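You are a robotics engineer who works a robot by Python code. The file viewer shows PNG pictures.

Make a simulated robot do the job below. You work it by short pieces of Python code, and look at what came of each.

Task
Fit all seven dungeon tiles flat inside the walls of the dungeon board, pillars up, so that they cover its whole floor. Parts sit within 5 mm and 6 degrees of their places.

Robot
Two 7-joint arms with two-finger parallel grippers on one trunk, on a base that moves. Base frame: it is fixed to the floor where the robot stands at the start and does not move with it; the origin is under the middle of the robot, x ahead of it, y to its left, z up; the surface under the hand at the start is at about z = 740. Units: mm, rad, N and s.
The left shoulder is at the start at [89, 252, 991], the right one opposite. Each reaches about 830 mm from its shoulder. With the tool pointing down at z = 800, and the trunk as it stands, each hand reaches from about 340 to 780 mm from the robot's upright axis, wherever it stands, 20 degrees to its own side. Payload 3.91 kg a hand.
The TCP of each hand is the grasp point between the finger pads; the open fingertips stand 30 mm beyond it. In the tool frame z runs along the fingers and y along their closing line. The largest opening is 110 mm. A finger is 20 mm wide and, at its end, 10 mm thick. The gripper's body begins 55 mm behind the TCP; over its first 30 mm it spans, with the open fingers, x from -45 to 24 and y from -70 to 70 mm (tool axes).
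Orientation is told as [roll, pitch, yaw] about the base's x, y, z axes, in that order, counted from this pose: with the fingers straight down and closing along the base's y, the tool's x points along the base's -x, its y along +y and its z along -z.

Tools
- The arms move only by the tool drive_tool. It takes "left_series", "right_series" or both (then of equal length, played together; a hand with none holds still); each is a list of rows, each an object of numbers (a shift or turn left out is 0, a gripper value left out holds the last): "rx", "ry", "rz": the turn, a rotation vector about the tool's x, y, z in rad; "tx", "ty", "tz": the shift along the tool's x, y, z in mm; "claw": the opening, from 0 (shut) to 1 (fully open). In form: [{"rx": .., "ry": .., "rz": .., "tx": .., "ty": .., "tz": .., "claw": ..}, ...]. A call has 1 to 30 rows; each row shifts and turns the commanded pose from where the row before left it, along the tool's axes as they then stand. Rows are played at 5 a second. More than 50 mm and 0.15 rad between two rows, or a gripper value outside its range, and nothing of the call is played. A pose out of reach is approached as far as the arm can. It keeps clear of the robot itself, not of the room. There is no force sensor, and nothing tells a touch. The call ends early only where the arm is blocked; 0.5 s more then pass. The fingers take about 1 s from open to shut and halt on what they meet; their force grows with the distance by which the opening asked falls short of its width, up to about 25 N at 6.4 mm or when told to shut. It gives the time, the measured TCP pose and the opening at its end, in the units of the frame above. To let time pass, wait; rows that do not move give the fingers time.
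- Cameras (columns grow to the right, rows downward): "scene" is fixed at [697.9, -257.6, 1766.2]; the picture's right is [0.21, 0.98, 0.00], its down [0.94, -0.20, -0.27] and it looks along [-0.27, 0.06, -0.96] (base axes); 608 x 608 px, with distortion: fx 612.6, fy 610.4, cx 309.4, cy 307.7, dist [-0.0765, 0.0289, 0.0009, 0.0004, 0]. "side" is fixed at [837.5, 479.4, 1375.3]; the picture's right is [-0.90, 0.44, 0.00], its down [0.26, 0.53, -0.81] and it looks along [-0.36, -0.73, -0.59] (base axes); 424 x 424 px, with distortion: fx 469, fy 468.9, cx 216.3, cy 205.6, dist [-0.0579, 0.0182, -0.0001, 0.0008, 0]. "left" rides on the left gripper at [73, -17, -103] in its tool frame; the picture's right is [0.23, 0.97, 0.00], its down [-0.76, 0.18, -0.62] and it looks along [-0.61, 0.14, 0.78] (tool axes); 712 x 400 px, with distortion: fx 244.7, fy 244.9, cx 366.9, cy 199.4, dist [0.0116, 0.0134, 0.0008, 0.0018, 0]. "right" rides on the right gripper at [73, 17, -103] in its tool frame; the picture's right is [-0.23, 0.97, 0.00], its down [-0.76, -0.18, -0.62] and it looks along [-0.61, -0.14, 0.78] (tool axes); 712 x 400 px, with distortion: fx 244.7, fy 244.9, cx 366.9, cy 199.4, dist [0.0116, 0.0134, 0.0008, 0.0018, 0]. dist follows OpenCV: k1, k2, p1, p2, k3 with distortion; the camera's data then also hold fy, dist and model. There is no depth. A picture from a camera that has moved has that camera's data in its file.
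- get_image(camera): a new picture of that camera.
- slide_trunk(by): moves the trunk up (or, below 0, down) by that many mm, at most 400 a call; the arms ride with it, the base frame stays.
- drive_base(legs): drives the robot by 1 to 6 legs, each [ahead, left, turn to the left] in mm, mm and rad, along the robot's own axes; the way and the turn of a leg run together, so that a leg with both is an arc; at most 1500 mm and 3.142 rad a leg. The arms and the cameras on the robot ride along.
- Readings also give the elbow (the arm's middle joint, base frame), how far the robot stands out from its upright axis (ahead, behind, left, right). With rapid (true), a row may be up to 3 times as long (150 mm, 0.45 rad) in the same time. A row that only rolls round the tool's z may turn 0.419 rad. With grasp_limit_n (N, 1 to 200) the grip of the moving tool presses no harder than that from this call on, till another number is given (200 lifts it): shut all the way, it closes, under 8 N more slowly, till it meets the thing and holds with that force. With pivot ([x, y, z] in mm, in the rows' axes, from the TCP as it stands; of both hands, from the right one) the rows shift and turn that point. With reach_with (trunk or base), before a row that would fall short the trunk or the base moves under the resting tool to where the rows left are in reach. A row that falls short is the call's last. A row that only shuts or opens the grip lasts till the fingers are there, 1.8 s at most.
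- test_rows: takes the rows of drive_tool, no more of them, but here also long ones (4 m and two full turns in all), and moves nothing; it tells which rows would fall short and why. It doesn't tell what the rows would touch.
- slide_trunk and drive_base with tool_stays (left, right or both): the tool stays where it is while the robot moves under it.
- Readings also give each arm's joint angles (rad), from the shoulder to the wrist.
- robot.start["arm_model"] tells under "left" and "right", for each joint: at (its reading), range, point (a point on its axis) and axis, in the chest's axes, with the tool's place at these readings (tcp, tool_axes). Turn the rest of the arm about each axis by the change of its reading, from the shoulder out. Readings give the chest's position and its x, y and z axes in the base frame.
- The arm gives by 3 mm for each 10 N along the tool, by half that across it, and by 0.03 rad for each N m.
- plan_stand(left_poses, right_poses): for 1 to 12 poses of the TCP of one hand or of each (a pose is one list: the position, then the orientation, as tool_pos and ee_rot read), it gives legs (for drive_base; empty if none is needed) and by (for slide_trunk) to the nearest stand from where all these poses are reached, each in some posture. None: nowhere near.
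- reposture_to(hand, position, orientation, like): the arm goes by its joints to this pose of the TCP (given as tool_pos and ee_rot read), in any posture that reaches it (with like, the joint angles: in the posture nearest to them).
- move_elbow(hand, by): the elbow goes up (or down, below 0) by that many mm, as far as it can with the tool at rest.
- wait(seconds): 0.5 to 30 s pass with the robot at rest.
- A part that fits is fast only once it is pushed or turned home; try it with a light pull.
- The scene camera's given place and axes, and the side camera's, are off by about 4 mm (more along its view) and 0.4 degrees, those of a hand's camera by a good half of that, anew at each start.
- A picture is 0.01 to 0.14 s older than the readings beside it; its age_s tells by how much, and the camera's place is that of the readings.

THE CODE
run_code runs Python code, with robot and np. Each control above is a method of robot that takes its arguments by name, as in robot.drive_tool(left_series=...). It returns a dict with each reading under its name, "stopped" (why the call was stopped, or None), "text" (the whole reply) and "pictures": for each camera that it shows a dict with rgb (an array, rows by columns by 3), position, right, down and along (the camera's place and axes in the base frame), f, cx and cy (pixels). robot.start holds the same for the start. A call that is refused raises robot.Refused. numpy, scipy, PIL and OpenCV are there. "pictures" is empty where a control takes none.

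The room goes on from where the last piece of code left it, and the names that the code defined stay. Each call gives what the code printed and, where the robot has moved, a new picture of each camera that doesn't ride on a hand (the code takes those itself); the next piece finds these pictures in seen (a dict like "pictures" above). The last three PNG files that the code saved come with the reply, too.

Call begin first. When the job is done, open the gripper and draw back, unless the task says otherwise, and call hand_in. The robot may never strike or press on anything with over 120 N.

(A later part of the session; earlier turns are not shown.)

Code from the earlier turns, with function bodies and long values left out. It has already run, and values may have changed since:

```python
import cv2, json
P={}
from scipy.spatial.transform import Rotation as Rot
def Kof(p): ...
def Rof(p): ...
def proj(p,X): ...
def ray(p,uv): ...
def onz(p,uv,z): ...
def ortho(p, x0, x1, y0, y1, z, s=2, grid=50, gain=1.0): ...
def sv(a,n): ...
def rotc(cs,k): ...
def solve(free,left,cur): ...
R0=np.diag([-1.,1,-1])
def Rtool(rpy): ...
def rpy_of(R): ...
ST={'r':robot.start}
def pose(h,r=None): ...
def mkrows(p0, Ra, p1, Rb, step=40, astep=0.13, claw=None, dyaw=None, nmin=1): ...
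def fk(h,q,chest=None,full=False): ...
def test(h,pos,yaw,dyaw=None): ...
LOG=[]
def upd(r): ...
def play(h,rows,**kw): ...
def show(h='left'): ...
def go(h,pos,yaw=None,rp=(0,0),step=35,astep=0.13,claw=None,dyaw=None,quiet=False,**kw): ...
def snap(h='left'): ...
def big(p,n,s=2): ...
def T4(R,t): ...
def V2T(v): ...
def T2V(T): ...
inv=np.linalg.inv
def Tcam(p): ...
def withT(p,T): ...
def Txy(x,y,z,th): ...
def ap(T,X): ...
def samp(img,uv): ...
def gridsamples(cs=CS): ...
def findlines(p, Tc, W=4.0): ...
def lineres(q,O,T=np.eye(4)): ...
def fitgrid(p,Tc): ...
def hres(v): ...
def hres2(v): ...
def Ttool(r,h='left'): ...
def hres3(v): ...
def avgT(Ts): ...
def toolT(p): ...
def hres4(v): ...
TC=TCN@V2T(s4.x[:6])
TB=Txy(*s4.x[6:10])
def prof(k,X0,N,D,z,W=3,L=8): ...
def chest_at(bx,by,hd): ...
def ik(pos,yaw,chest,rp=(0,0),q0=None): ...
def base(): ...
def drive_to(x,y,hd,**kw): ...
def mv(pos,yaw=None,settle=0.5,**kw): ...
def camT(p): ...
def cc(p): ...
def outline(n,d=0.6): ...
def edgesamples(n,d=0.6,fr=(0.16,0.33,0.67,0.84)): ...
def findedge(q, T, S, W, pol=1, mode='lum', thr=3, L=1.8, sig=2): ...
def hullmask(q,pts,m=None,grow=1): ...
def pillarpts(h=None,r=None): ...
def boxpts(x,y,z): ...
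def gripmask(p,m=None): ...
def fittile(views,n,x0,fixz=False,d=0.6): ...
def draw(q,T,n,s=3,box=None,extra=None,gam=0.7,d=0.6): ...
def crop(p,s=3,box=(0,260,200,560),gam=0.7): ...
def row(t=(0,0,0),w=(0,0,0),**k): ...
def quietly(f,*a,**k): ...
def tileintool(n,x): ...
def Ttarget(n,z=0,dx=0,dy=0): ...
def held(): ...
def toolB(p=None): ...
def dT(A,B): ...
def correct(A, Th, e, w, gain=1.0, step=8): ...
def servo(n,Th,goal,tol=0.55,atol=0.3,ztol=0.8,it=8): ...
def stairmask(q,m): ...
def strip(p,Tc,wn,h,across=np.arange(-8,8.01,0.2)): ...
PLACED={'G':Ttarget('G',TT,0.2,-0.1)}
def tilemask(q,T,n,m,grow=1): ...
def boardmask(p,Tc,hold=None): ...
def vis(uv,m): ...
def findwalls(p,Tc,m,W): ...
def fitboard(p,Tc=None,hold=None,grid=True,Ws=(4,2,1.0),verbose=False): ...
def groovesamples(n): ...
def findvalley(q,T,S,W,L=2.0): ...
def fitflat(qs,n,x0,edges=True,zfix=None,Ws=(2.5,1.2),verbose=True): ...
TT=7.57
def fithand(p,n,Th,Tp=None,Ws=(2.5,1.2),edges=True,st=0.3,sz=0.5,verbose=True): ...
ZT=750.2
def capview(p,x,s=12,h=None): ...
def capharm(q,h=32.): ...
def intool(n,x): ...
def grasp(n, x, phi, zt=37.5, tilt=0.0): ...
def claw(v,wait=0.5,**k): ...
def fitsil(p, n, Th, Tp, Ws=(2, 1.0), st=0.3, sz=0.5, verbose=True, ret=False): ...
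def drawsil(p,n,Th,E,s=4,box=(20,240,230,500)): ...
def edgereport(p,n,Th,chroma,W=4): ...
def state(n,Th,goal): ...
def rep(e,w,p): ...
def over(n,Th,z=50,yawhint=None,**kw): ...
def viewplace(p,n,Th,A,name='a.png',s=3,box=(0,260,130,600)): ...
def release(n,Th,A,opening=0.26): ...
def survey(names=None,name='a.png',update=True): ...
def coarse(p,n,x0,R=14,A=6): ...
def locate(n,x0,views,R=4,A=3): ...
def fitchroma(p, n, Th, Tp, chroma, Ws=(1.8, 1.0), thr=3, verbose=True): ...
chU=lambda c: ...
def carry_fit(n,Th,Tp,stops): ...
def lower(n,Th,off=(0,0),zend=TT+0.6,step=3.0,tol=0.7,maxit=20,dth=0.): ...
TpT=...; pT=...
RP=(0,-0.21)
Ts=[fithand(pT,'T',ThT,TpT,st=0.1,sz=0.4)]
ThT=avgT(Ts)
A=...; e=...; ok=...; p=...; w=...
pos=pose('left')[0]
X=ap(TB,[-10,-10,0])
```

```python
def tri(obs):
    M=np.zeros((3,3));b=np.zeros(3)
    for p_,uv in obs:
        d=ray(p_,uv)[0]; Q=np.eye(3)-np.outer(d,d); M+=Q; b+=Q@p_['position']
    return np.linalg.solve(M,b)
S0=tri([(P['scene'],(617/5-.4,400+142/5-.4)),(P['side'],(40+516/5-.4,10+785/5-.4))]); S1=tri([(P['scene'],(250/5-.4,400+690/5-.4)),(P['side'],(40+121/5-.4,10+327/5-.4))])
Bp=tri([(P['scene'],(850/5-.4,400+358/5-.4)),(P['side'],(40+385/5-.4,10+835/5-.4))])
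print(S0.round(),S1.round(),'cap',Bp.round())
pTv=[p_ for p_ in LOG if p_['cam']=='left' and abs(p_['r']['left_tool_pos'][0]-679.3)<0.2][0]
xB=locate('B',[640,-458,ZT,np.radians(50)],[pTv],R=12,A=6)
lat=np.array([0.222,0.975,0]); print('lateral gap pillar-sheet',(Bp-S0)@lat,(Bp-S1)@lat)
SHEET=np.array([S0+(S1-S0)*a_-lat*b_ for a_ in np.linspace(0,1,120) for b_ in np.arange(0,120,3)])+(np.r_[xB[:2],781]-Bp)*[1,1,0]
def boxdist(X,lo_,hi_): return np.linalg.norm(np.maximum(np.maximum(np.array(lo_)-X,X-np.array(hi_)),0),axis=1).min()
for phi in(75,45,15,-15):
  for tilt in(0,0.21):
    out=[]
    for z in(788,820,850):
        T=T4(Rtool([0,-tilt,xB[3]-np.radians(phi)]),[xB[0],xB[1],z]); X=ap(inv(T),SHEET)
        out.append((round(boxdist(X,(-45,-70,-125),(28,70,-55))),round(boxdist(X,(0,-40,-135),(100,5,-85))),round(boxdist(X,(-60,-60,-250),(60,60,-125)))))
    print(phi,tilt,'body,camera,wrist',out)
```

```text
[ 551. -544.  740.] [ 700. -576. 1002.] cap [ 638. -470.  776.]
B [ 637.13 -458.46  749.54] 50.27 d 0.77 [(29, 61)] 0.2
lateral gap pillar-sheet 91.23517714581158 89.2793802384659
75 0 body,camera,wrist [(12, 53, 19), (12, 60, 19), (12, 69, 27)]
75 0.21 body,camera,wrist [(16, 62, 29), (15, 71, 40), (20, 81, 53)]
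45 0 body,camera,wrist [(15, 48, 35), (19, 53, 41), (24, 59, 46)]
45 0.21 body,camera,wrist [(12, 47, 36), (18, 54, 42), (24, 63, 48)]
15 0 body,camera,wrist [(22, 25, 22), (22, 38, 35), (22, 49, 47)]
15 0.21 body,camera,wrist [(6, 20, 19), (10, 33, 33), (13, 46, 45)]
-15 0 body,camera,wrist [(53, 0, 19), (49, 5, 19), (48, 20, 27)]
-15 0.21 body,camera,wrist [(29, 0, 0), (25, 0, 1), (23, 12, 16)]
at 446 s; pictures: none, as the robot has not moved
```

```python
PLACED['T']=Ttarget('T',TT,-0.7,-0.5)
mv([450,-50,930],0.85)
b=base(); drive_to(b[0],b[1],-0.56)
p0,Ra=pose('left'); Rg=Rtool([0,0,0.615]); rows=mkrows(p0,Ra,np.array([637,-458,850.]),Rg,step=50)+[row((0,0,32))]*2
t=robot.test_rows(left_series=rows)['text']; print(t)
mv([620,-420,860],0.615,step=25); p=snap()
xB=locate('B',xB,[p],R=6,A=3)
sv(draw(cc(p),Txy(*xB),'B',box=(0,230,200,560)),'a.png'); capharm(withT(p,inv(Txy(*xB))@camT(p)))
```

```text
left [449.3, -50.8, 929.5] [ 0.06  0.   48.59] w 110.0 q [2.119, 1.463, -1.021, 2.246, -1.271, 1.937, -1.114] t 448.6
base [ -22.9   -294.2     -0.563] [432.0, 321.0, 650.0, 588.0]
left [491.2, -157.7, 930.6] [ 0.23 -0.06 35.92] w 110.0 q [2.119, 1.463, -1.021, 2.246, -1.271, 1.939, -1.114] t 449.7
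every row is in reach
left [619.7, -420.4, 859.8] [ 0.17  0.17 35.47] w 110.0 q [2.18, 0.628, -1.342, 1.408, -1.623, 1.78, -1.185] t 453.2
B [ 636.98 -457.66  749.52] 50.01 d 0.73 [(34, 72)] 0.11
R 9.68 c [ 0.16 -0.25] {8: (np.float64(0.036), 11), 9: (np.float64(0.064), 18), 10: (np.float64(0.019), -5), 11: (np.float64(0.086), -4), 12: (np.float64(0.088), 0), 14: (np.float64(0.044), -6), 16: (np.float64(0.036), -4)}
at 453 s; pictures: scene, side, a.png
```

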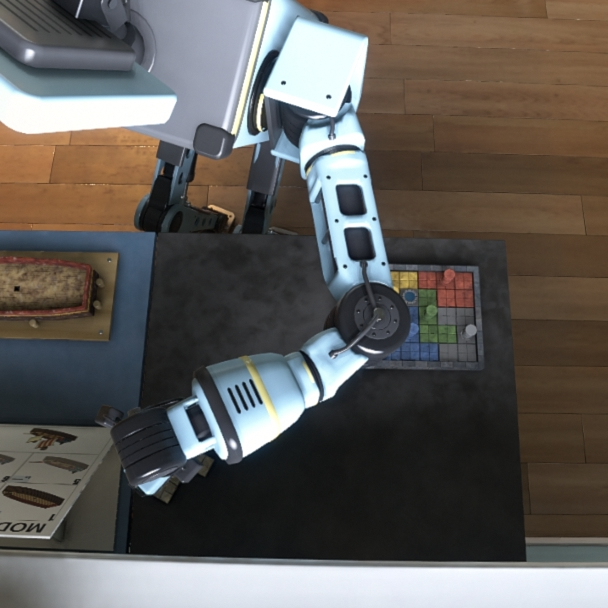

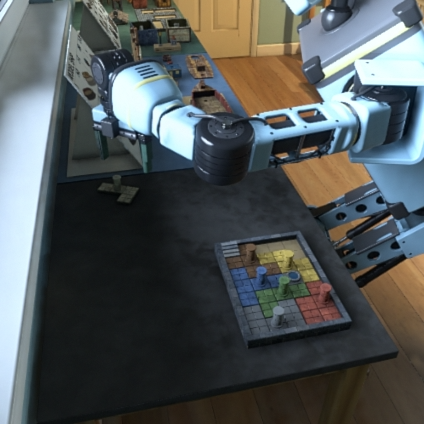

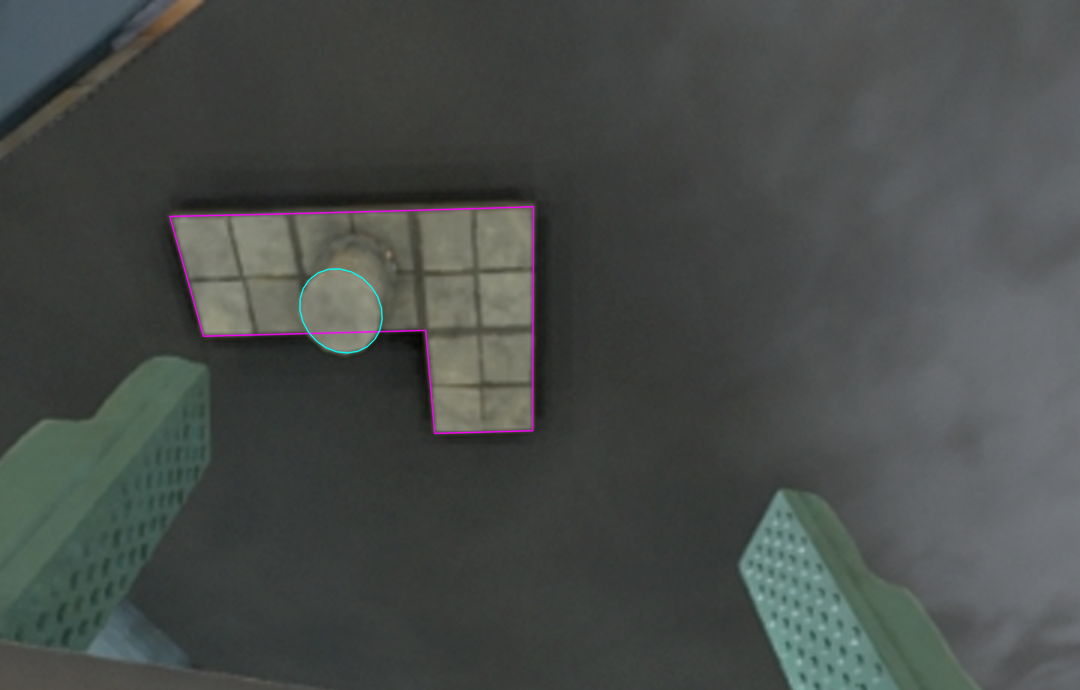

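```python
print('camera housing in tool',ap(inv(toolT(p)),onz(seen['scene'],[(95,419),(103,405),(124,413),(116,428)],975)).round())
claw(0.32); mv([637,-457.5,850],0.611,step=10)
ThB,TpB,pB=grasp('B',xB,15,zt=38.5)
```

```text
camera housing in tool [[  96.  -44. -115.]
 [ 102.  -25. -115.]
 [  74.  -13. -115.]
 [  68.  -33. -115.]]
left [637.1, -457.7, 849.4] [-0.11 -0.34 34.95] w 35.2 q [2.182, 0.503, -1.361, 1.218, -1.665, 1.747, -1.265] t 456.5
 off [ 0.64  0.18 29.87] [-0.15  0.27 -0.1 ]
 off [-1.23  0.73 -0.34] [-0.12  0.3  -0.19]
 off [-1.21  0.72 31.61] [-0.12  0.3  -0.19]
 off [ 0.59  1.45 -1.3 ] [-0.12 -0.57 -0.1 ]
Traceback (most recent call last):
  File "code41", line 12, in grasp
    Tt,p,x=intool(n,x); D=Tt@inv(goal); e=Tt[:3,3]-goal[:3,3]; w=np.degrees(Rot.from_matrix(D[:3,:3]).as_rotvec())
           ~~~~~~^^^^^
  File "code41", line 3, in intool
    p=snap(); x_=quietly(locate,n,x,[p]); return inv(toolT(p))@Txy(*x_),p,x_
                 ~~~~~~~^^^^^^^^^^^^^^^^
  File "code19", line 5, in quietly
    with contextlib.redirect_stdout(io.StringIO()): return f(*a,**k)
                                                           ~^^^^^^^^
  File "code52", line 16, in locate
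    if np.linalg.norm(x1[:2]-x[:2])>3 or abs(x1[2]-ZT)>4: raise RuntimeError('bad fit %s'%x1)
                                                          ^^^^^^^^^^^^^^^^^^^^^^^^^^^^^^^^^^^
RuntimeError: bad fit [ 637.74026226 -457.74853896  749.73820226    0.87313633]
at 462 s; pictures: scene, side
```

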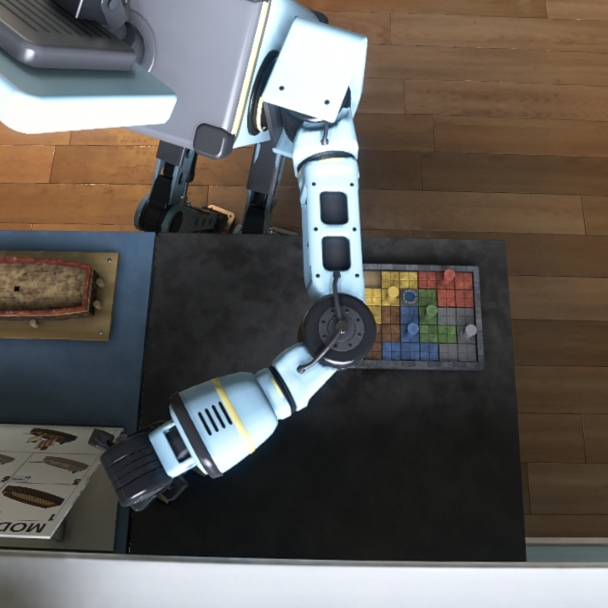

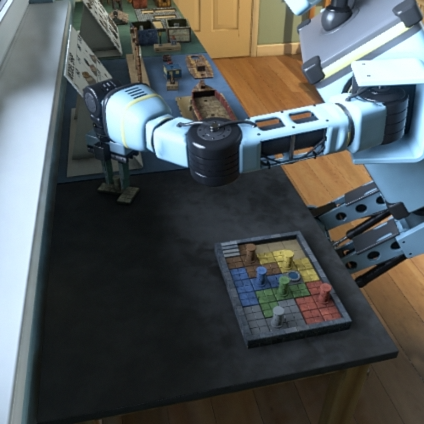

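```python
def intool(n,x):
    p=snap(); x_=fitflat([cc(p)],n,x,Ws=(2.5,2,1.2),verbose=False)[:4]
    if np.linalg.norm(x_[:3]-x[:3])>3: raise RuntimeError('bad fit %s'%x_)
    return inv(toolT(p))@Txy(*x_),p,x_
Tt,p,x=intool('B',xB); print(x,Tt[:3,3].round(2),np.degrees(Rot.from_matrix(R0@Tt[:3,:3]).as_euler('xyz')).round(2)); show()
sv(draw(withT(p,TC),Tt,'B',s=2,box=(0,330,0,712)),'a.png')
```

```text
[ 637.74468015 -457.75984087  749.76600907    0.87341236] [-0.45 -0.47 39.39] [-0.16 -0.12 14.66]
left [637.1, -457.2, 789.9] [ 0.06  0.11 35.35] w 35.2 q [2.101, 0.511, -1.417, 1.225, -1.688, 1.641, -1.257] t 461.5
at 462 s; pictures: a.png
```

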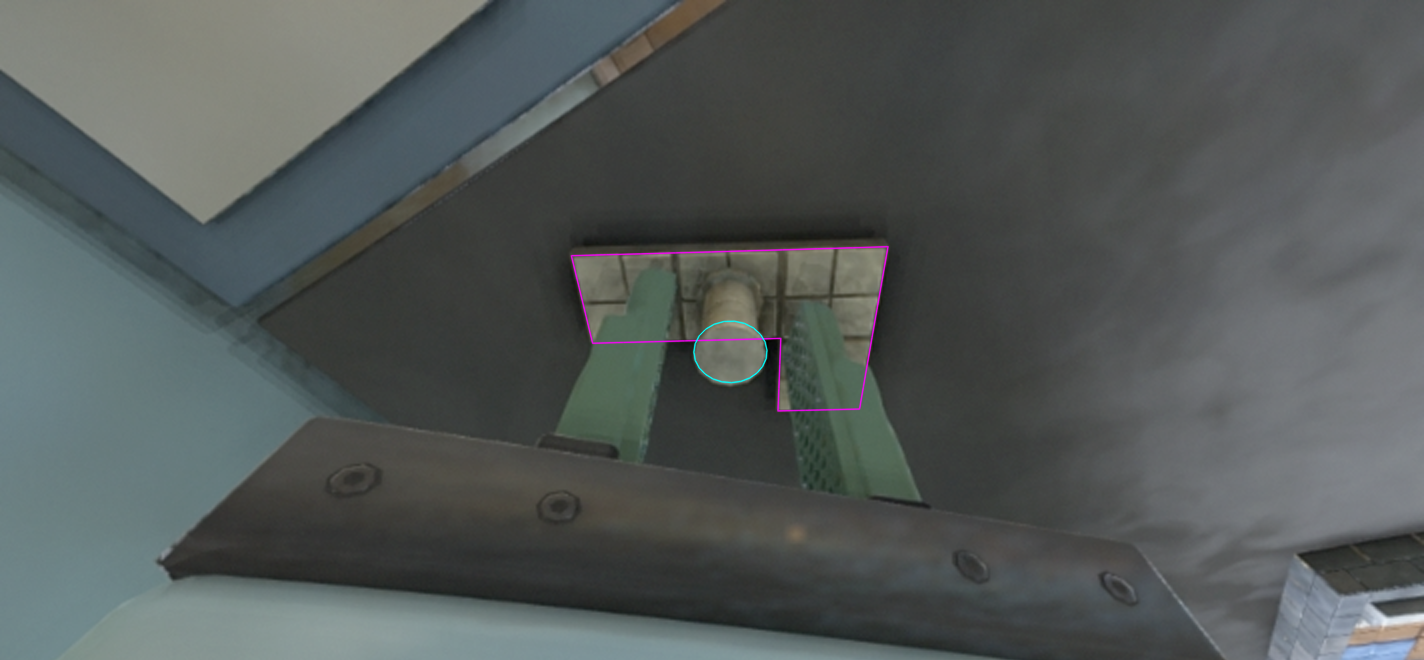

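```python
TpB=Tt.copy(); ym=rpy_of(pose('left')[1])[2]; ST['yaw']=ym
print('width',claw(0.0,1.0)); held(); p=snap(); ThB=fithand(p,'B',TpB,TpB); ims=[draw(withT(p,TC),ThB,'B',box=(20,240,240,500))]
for dz in(4,8):
    play('left',[row((0,0,-dz/2))]*2); upd(robot.wait(seconds=1.0)); p=snap(); held(); T2=fithand(p,'B',ThB,TpB,st=1.0)
ims.append(draw(withT(p,TC),ThB,'B',box=(20,240,240,500))); sv(np.hstack(ims),'a.png'); pB=p
if np.linalg.norm(T2[:3,3]-ThB[:3,3])<1.0:
    mv([625,-430,825],step=8); held(); mv([570,-330,855],step=12); held()
```

```text
width 17.4
in hand [-0.26  0.09 38.94] [-0.3  -0.08 14.6 ] n 6 41 d 0.78 res 0.16
in hand [-0.28  0.14 39.01] [-0.58  0.1  14.46] n 6 41 d 0.76 res 0.12
in hand [-0.3   0.11 38.97] [-0.33 -0.02 14.49] n 6 41 d 0.78 res 0.12
left [625.0, -429.6, 826.8] [ 0.06 -0.17 35.18] w 17.4 q [2.143, 0.613, -1.388, 1.382, -1.649, 1.707, -1.206] t 468.6
left [571.8, -328.0, 853.7] [-0.06 -0.06 35.58] w 17.4 q [2.136, 0.939, -1.318, 1.838, -1.56, 1.772, -1.063] t 471.7
at 472 s; pictures: scene, side, a.png
```

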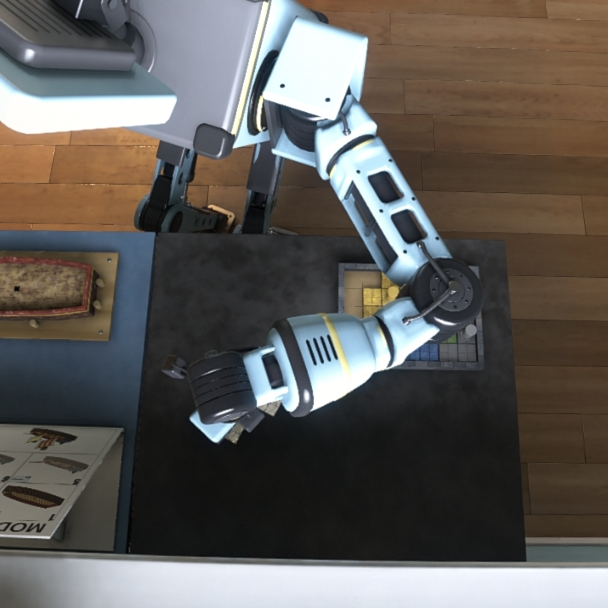

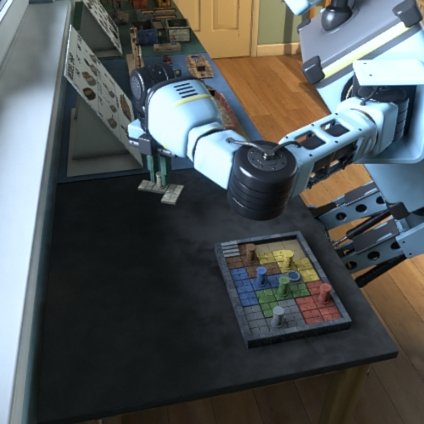

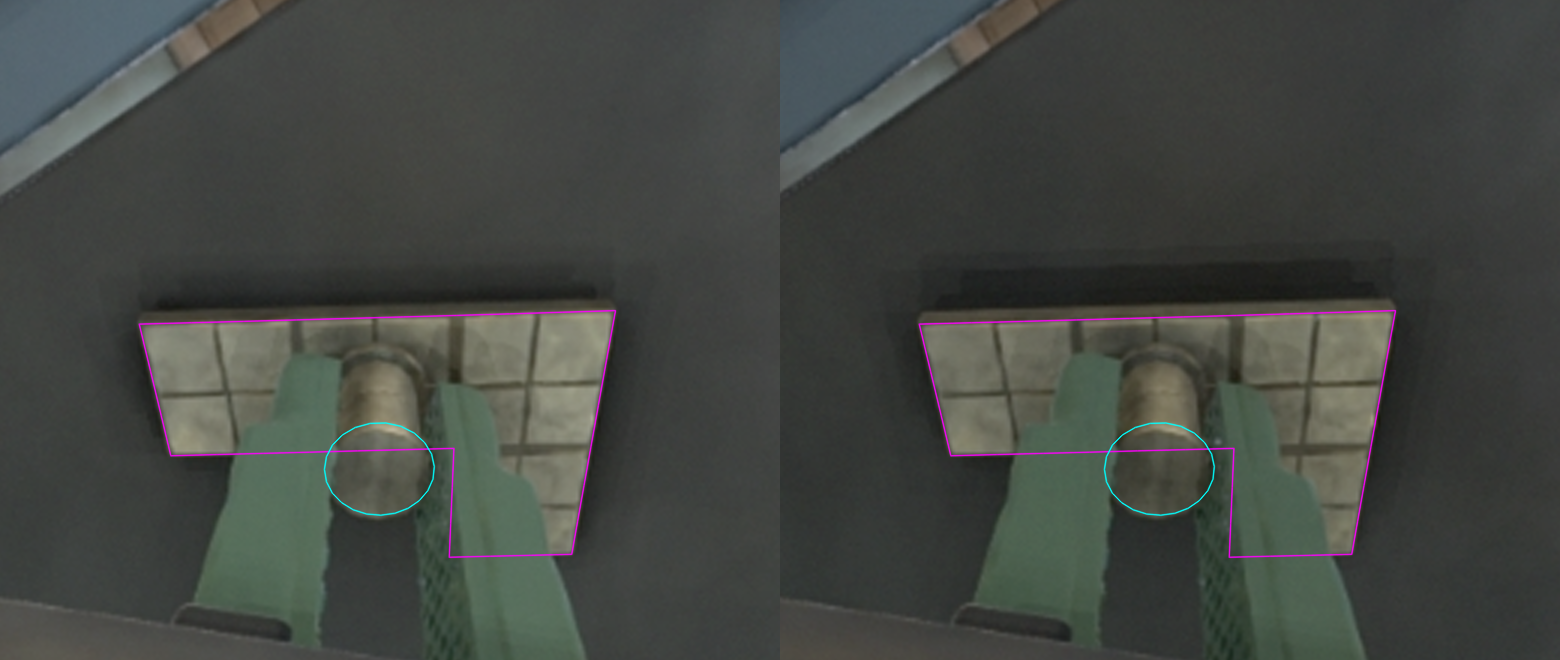

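```python
Ts=[fithand(pB,'B',ThB,TpB,st=0.1,sz=0.4)]+carry_fit('B',ThB,TpB,[([560,-300,855],-0.4),([560,-300,855],1.1),([560,-300,855],2.6)])
print('pre',TpB[:3,3].round(2)); ThB=avgT(Ts); print(ThB[:3,3].round(2))
mv([540,-370,870],0.76,step=15,astep=0.1); held()
drive_to(-50,-180,-0.25); held()
over('B',ThB,60); held(); p=snap(); fithand(p,'B',ThB,ThB,edges=False,st=0.1)
A,p,e,w=state('B',ThB,Ttarget('B',60)); rep(e,w,p); viewplace(p,'B',ThB,A,'a.png')
```

```text
in hand [-0.32  0.07 38.96] [-0.17 -0.11 14.54] n 6 41 d 0.78 res 0.12
left [559.2, -302.3, 855.2] [  0.11  -0.11 -22.92] w 17.4 q [2.112, 1.025, -1.293, 1.936, -1.546, 1.775, -2.072] t 474.9
in hand [-0.55  0.1  38.32] [-0.18 -0.09 14.57] n 6 40 d 0.9 res 0.18
left [560.4, -300.4, 854.1] [ 0.11  0.06 62.74] w 17.4 q [2.126, 1.03, -1.314, 1.93, -1.539, 1.765, -0.583] t 478.9
in hand [-0.5  -0.3  38.86] [-0.2  -0.1  14.79] n 6 41 d 0.84 res 0.13
left [558.6, -298.6, 855.5] [  0.06   0.06 148.91] w 17.4 q [2.135, 1.035, -1.328, 1.936, -1.538, 1.756, 0.922] t 482.9
in hand [-0.3  -0.13 39.1 ] [-0.13 -0.1  14.6 ] n 6 41 d 0.86 res 0.13
pre [-0.45 -0.47 39.39]
[-0.42 -0.06 38.81]
left [540.6, -372.6, 870.2] [ 0.    0.   43.83] w 17.4 q [2.15, 0.815, -1.309, 1.843, -1.543, 1.798, -0.789] t 487.7
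base [ -49.5   -182.      -0.239] [579.0, 321.0, 548.0, 588.0]
left [512.1, -78.3, 871.0] [-0.06  0.   62.17] w 17.4 q [2.15, 0.815, -1.309, 1.843, -1.543, 1.798, -0.789] t 490.2
left [410.3, -108.4, 849.5] [ 0.4   0.06 61.59] w 17.4 q [2.096, 0.799, -1.304, 2.175, -1.513, 1.772, -0.449] t 492.6
in hand [-0.51 -0.4  38.78] [-0.17 -0.1  14.71] n 7 0 d 0.83 res 0.02
e [-0.88  0.06 -1.53] w [ 0.05  0.31 -0.43] width 17.4 (2, 9, 38, 0.57)
at 493 s; pictures: scene, side, a.png
```

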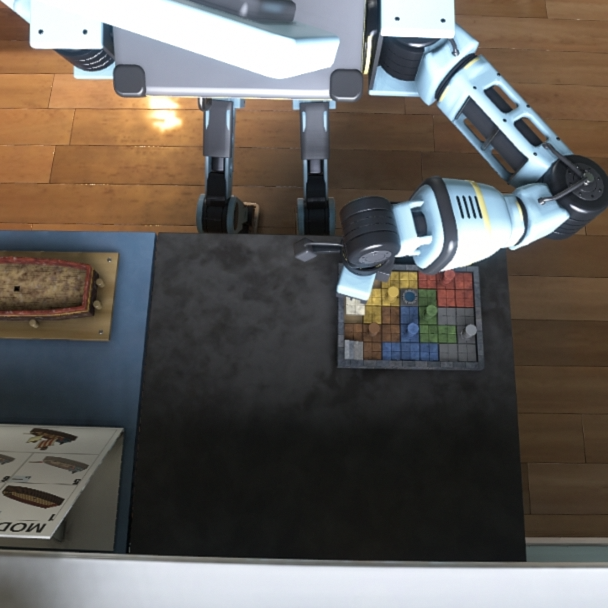

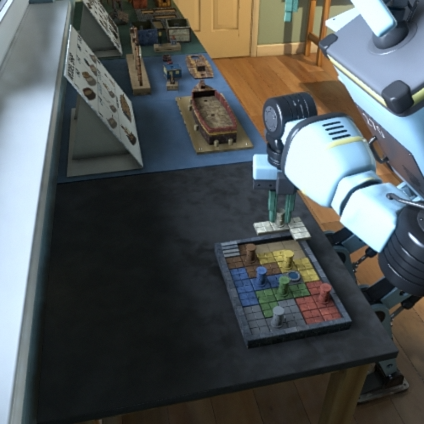

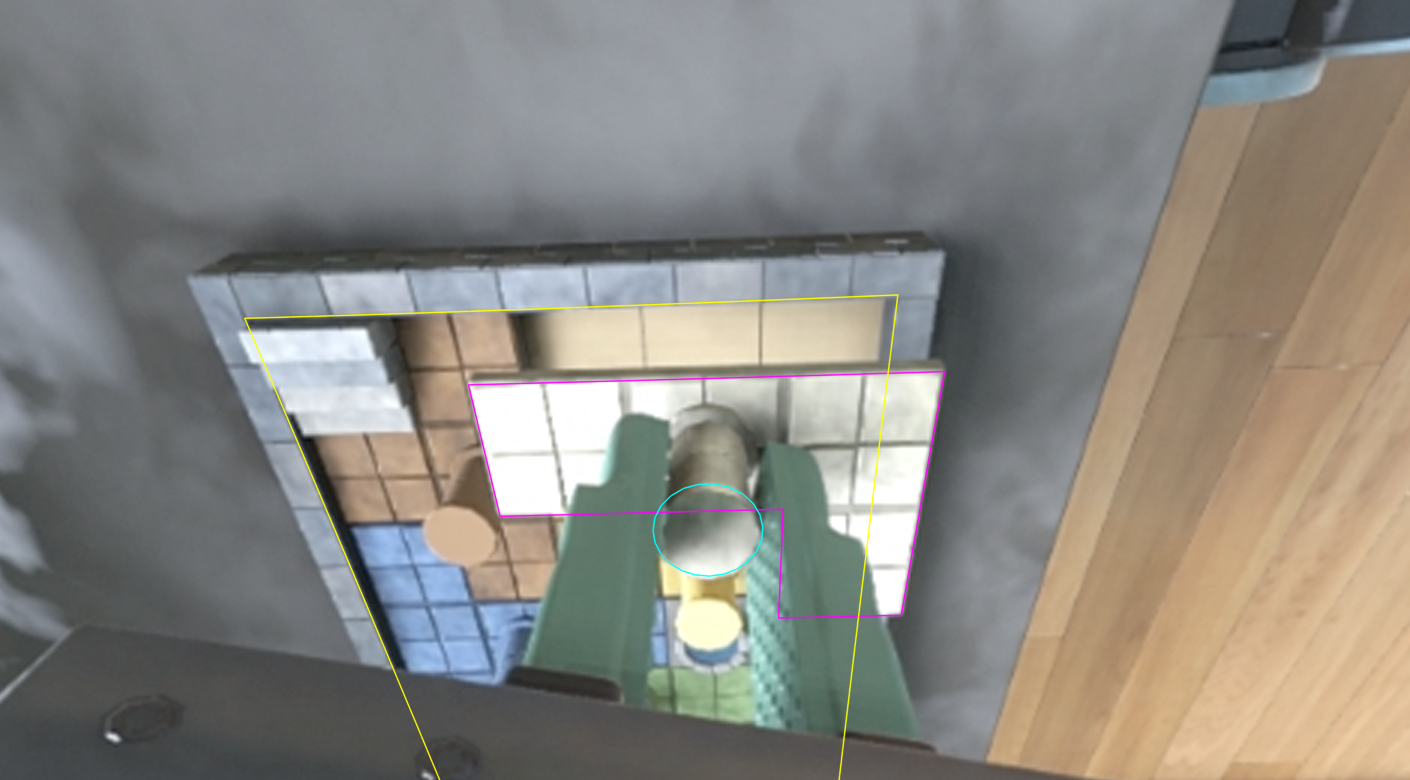

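```python
A,p,e,w,ok=servo('B',ThB,Ttarget('B',25,0.05,0.1),tol=0.55,ztol=1.5)
if ok:
    A,p,e,w,ok=lower('B',ThB,(0.05,0.1),maxit=24); print(ok); fithand(p,'B',ThB,ThB,edges=False,st=1)
viewplace(p,'B',ThB,A,'b.png')
```

```text
e [-0.96 -0.07 33.47] w [ 0.03  0.29 -0.41] width 17.4 (2, 9, 36, 0.54)
e [-0.37 -0.05  0.91] w [-0.    0.29  0.12] width 17.4 (0, 6, 28, 0.81)
e [-0.37 -0.04 25.9 ] w [-0.01  0.28  0.11] width 17.4 (0, 6, 28, 0.8)
e [-0.36  0.15 22.67] w [0.06 0.35 0.15] width 17.4 (0, 6, 27, 0.92)
e [-0.37 -1.05 20.53] w [0.1  0.31 0.09] width 17.4 (0, 5, 25, 0.71)
e [-0.34  0.8  20.28] w [0.1  0.34 0.12] width 17.4 (0, 6, 26, 0.77)
e [ 0.24  0.63 20.14] w [0.07 0.32 0.1 ] width 17.4 (0, 6, 26, 0.72)
e [ 0.29  0.07 17.31] w [0.03 0.32 0.1 ] width 17.4 (0, 4, 25, 0.65)
e [-0.01 -0.14 14.19] w [-0.11 -0.12  0.16] width 17.4 (0, 4, 25, 1.36)
e [-0.11 -0.12 10.86] w [-0.22  0.02  0.31] width 17.4 (0, 4, 24, 1.27)
e [-0.73  0.02  8.18] w [-0.04 -0.28  0.3 ] width 17.4 (0, 3, 24, 1.33)
True
in hand [-0.59 -0.28 38.83] [-0.1  -0.18 14.77] n 6 0 d 0.83 res 0.03
at 503 s; pictures: scene, side, b.png
```

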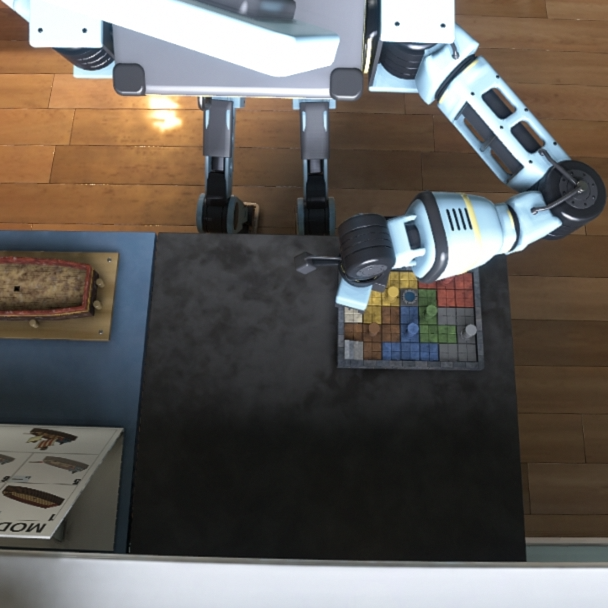

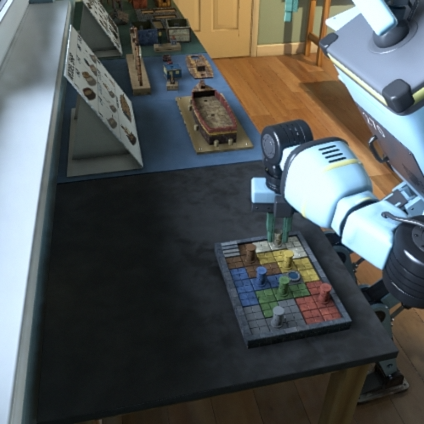

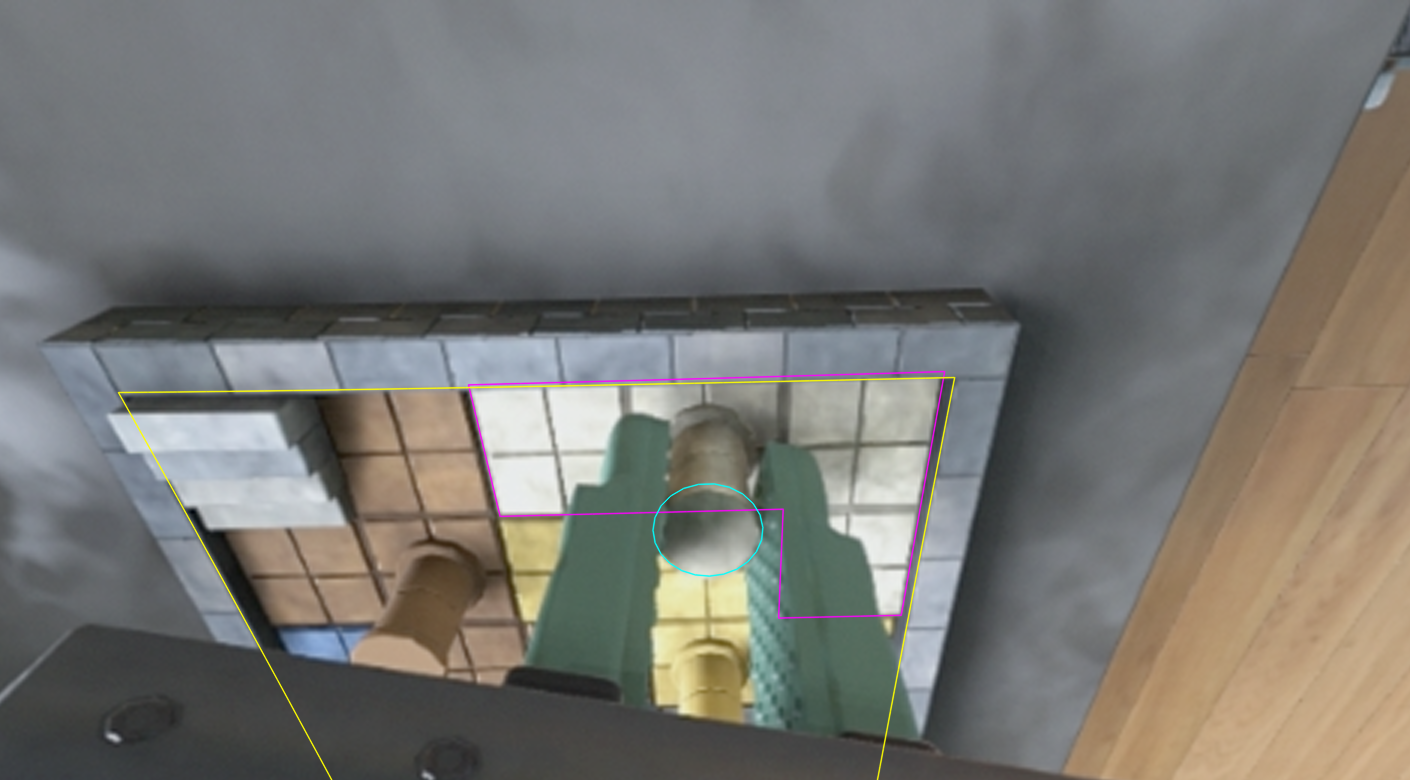

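```python
release('B',ThB,A); pos=pose('left')[0]; mv([pos[0],pos[1],885]); claw(1.0)
X=ap(TB,[15,0,0]); mv([X[0],X[1],900],2.9); p1,Tc1=survey(name='b.png')
X=ap(TB,[-40,0,0]); mv([X[0],X[1],900],-0.35); p2,Tc2=survey(name='a.png')
qs=[]
for p_,Tc_ in((p1,Tc1),(p2,Tc2)):
    q=withT(p_,Tc_); q['m0']=boardmask(p_,Tc_)[0].astype(np.uint8); qs.append(q)
print('two views:')
for n,T in PLACED.items():
    x=fitflat(qs,n,np.r_[T[:3,3],np.arctan2(T[1,0],T[0,0])],edges=False,verbose=False); D=Txy(*x[:4]); G_=Ttarget(n)
    print(n,'off',(D[:2,3]-G_[:2,3]).round(2),'top z',x[2].round(2),'turn',np.degrees(T2V(inv(G_)@D)[5]).round(2))
```

```text
left [412.4, -109.3, 847.9] [ 0.34  0.23 62.22] w 28.5 q [2.084, 0.796, -1.306, 2.173, -1.525, 1.768, -0.442] t 506.3
left [410.8, -109.1, 883.4] [-0.23  0.   61.65] w 28.5 q [2.178, 0.794, -1.297, 2.161, -1.436, 1.794, -0.442] t 507.6
left [479.9, -25.4, 901.6] [  0.     0.11 166.16] w 110.1 q [2.302, 1.0, -1.391, 1.986, -1.41, 1.791, 1.012] t 512.9
G [-0.27 31.33  7.4 ] -89.82 d 0.6 [(29, 0)] 0.14
   off [-0.27 -0.67] z 7.4 turn 0.18
P [-64.46  64.2    7.82] 180.02 d 0.6 [(22, 0)] 0.1
   off [-0.46  0.2 ] z 7.82 turn 0.02
U [32.18 95.64  8.13] -0.01 d 0.6 [(38, 0)] 0.14
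   off [ 0.18 -0.36] z 8.13 turn -0.01
W [-31.77 -32.27   6.42] 179.69 d 0.6 [(34, 0)] 0.16
   off [ 0.23 -0.27] z 6.42 turn -0.31
F [ 32.3  -64.89   7.25] 89.9 d 0.6 [(38, 0)] 0.1
   off [ 0.3  -0.89] z 7.25 turn -0.1
T [31.44 -0.59  7.09] -90.0 d 0.6 [(42, 0)] 0.13
   off [-0.56 -0.59] z 7.09 turn -0.0
B [-31.89 -96.58   7.75] 90.33 d 0.6 [(26, 0)] 0.1
   off [ 0.11 -0.58] z 7.75 turn 0.33
left [428.6, -11.0, 899.0] [  0.06   0.   -20.05] w 110.1 q [2.187, 1.086, -1.227, 2.189, -1.381, 1.845, -2.121] t 519.0
G [-0.06 31.4   7.79] -90.01 d 0.6 [(24, 0)] 0.1
   off [-0.06 -0.6 ] z 7.79 turn -0.01
P [-64.36  64.19   8.05] 179.96 d 0.6 [(44, 0)] 0.12
   off [-0.36  0.19] z 8.05 turn -0.04
U [31.95 95.82  8.16] 0.15 d 0.6 [(38, 0)] 0.07
   off [-0.05 -0.18] z 8.16 turn 0.15
W [-31.01 -32.08   7.32] 179.91 d 0.6 [(44, 0)] 0.13
   off [ 0.99 -0.08] z 7.32 turn -0.09
F [ 32.15 -64.65   8.54] 90.04 d 0.6 [(29, 0)] 0.07
   off [ 0.15 -0.65] z 8.54 turn 0.04
T [32.08 -0.4   6.95] -90.07 d 0.6 [(30, 0)] 0.12
   off [ 0.08 -0.4 ] z 6.95 turn -0.07
B [-31.85 -96.05   8.83] 90.58 d 0.6 [(23, 0)] 0.06
   off [ 0.15 -0.05] z 8.83 turn 0.58
two views:
G off [-0.14 -0.67] top z 7.97 turn 0.07
P off [-0.36  0.19] top z 8.03 turn -0.03
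U off [ 0.11 -0.23] top z 7.97 turn 0.07
W off [ 0.86 -0.01] top z 7.73 turn -0.13
F off [ 0.46 -0.75] top z 7.85 turn -0.08
T off [-0.45 -0.51] top z 7.75 turn -0.04
B off [ 0.27 -0.38] top z 8.12 turn 0.42
at 519 s; pictures: scene, side, b.png, a.png
```

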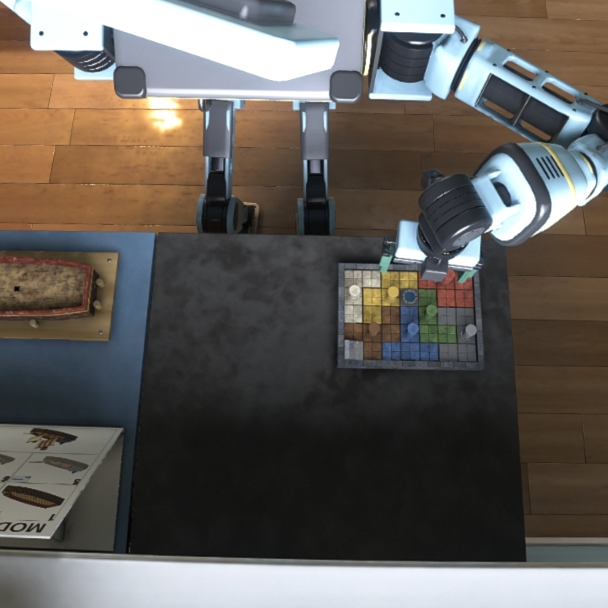

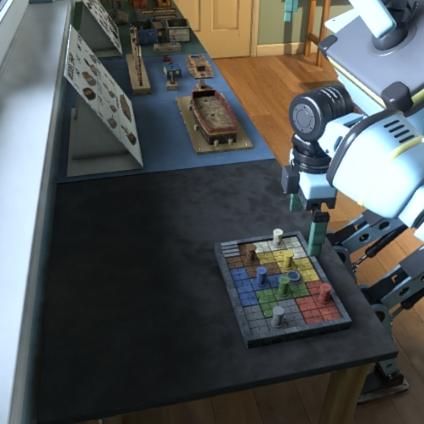

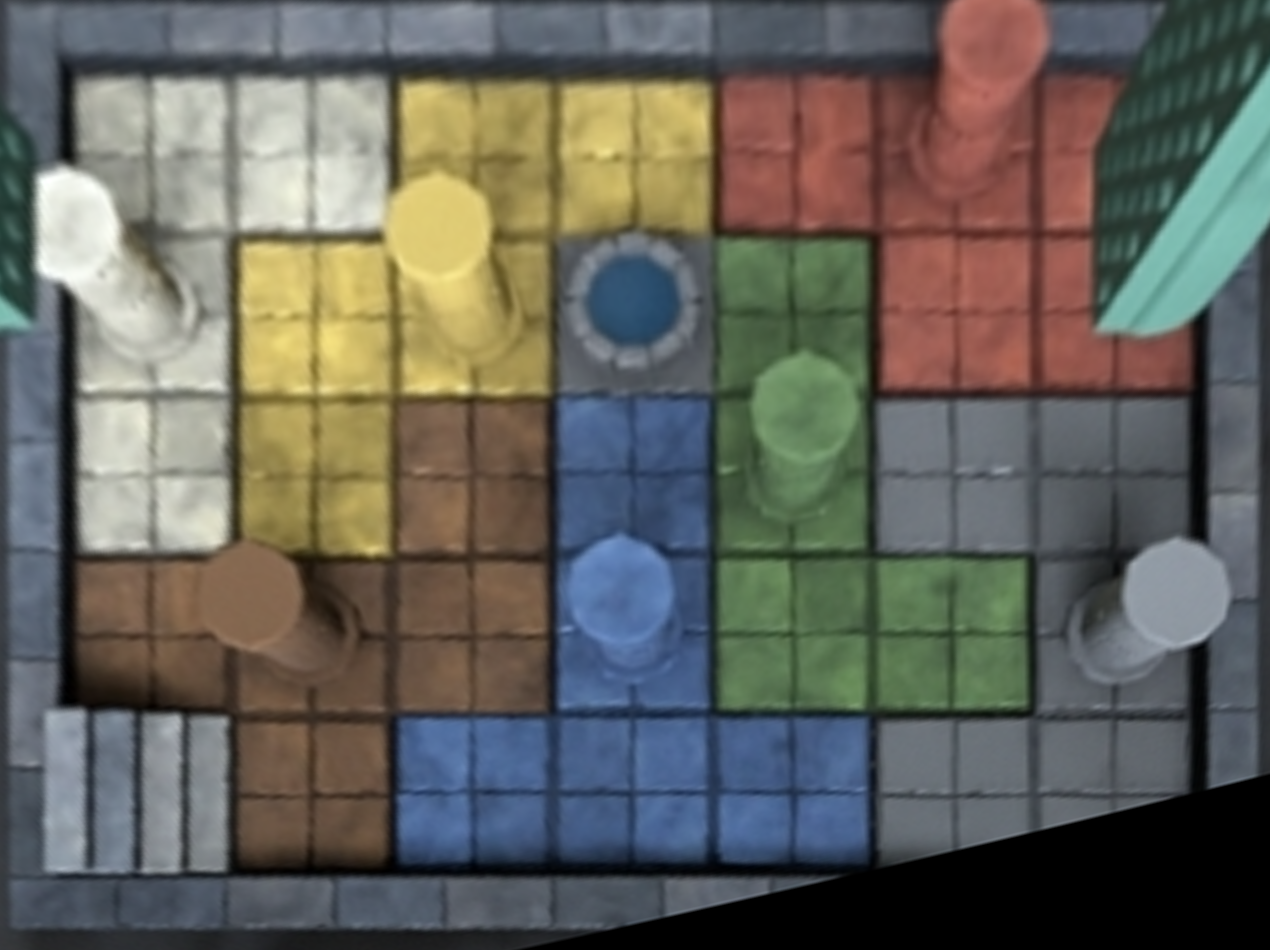

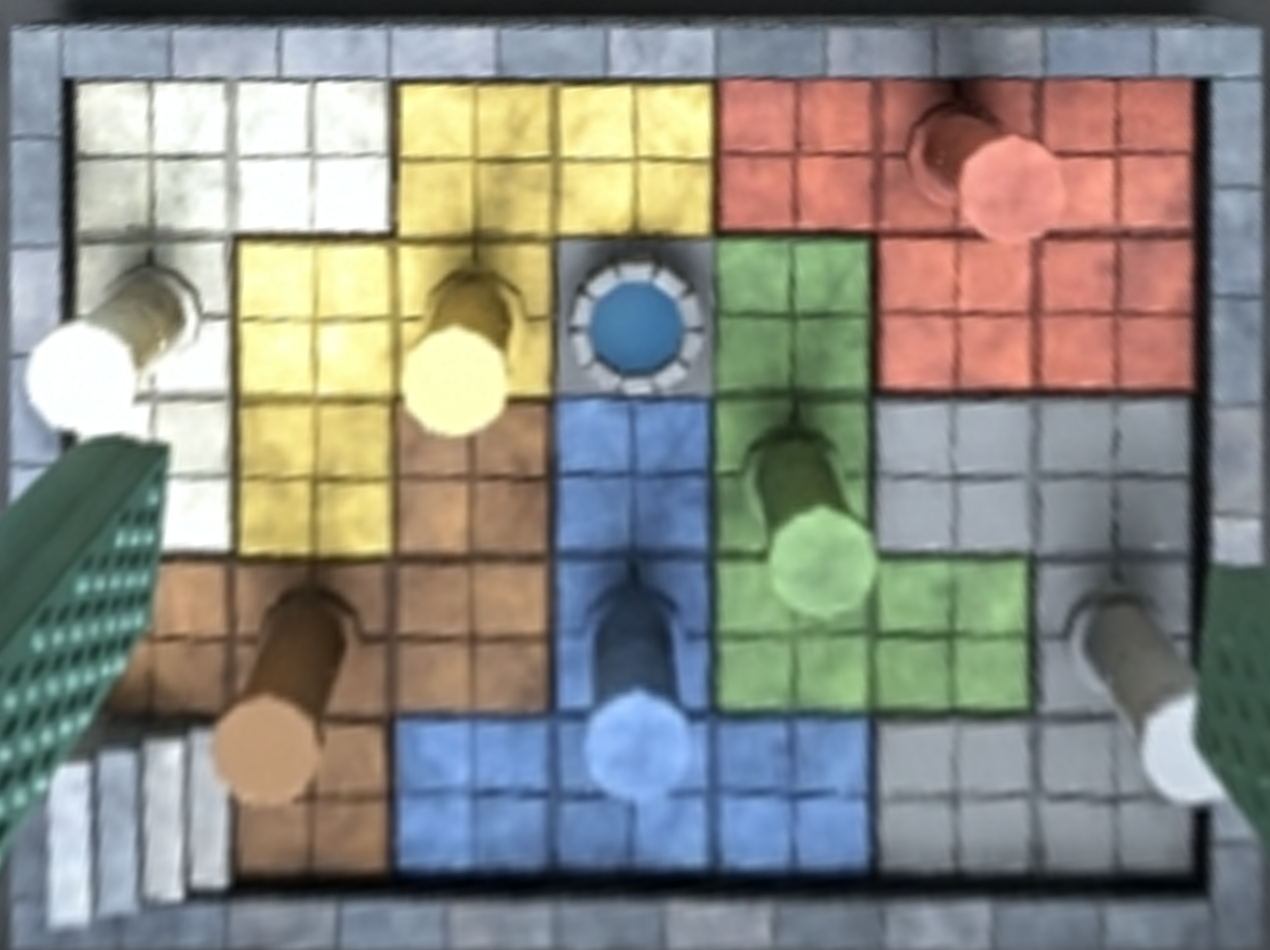

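```python
mv([420,60,1030],-0.2); upd(robot.wait(seconds=1.5))
now=robot.get_image(camera='scene')['pictures']['scene']
sv(cv2.resize(np.hstack([P['scene']['rgb'][225:570],now['rgb'][225:570]]),None,fx=1.25,fy=1.25,interpolation=cv2.INTER_CUBIC),'a.png')
for nm,(r0,r1,c0,c1) in {'sheet':(420,545,0,130),'ship':(290,345,0,118),'board far wall':(358,375,330,490)}.items():
    g=lambda p_:p_['rgb'][r0:r1,c0:c1].mean(2).astype(np.float32)
    print(nm,'shift px',np.round(cv2.phaseCorrelate(g(P['scene']),g(now))[0],2))
show('left'); show('right')
```

```text
left [418.4, 62.5, 1028.5] [ -0.17   0.06 -11.57] w 110.1 q [2.761, 1.204, -1.478, 2.019, -1.086, 2.014, -2.162] t 521.1
sheet shift px [0.48 0.49]
ship shift px [-0.   -0.02]
board far wall shift px [ 0.18 -0.07]
left [418.5, 62.4, 1028.5] [ -0.17   0.06 -11.57] w 110.1 q [2.761, 1.204, -1.478, 2.019, -1.086, 2.014, -2.162] t 522.6
right [4.5, -711.9, 1050.8] [  0.06   0.06 -42.51] w 109.9 q [1.82, 2.278, -0.538, 2.129, -0.915, 2.011, -2.508] t 522.6
at 523 s; pictures: scene, side, a.png
```

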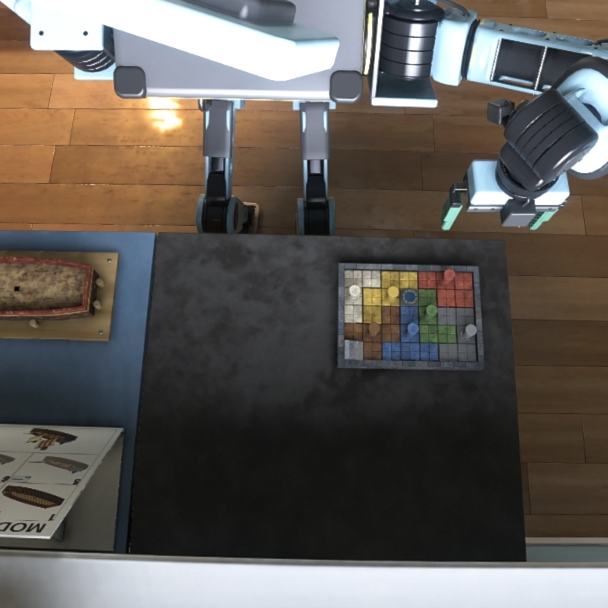

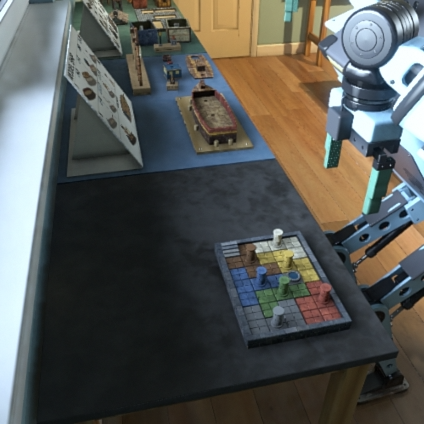

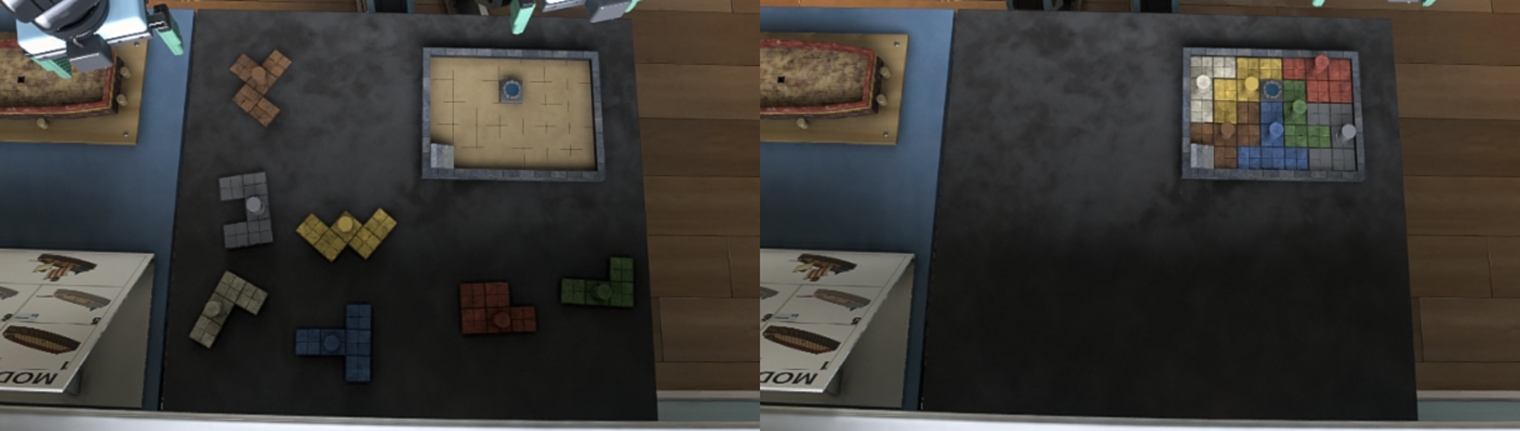

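Request:
hand_in()

```text
Handed in.
```

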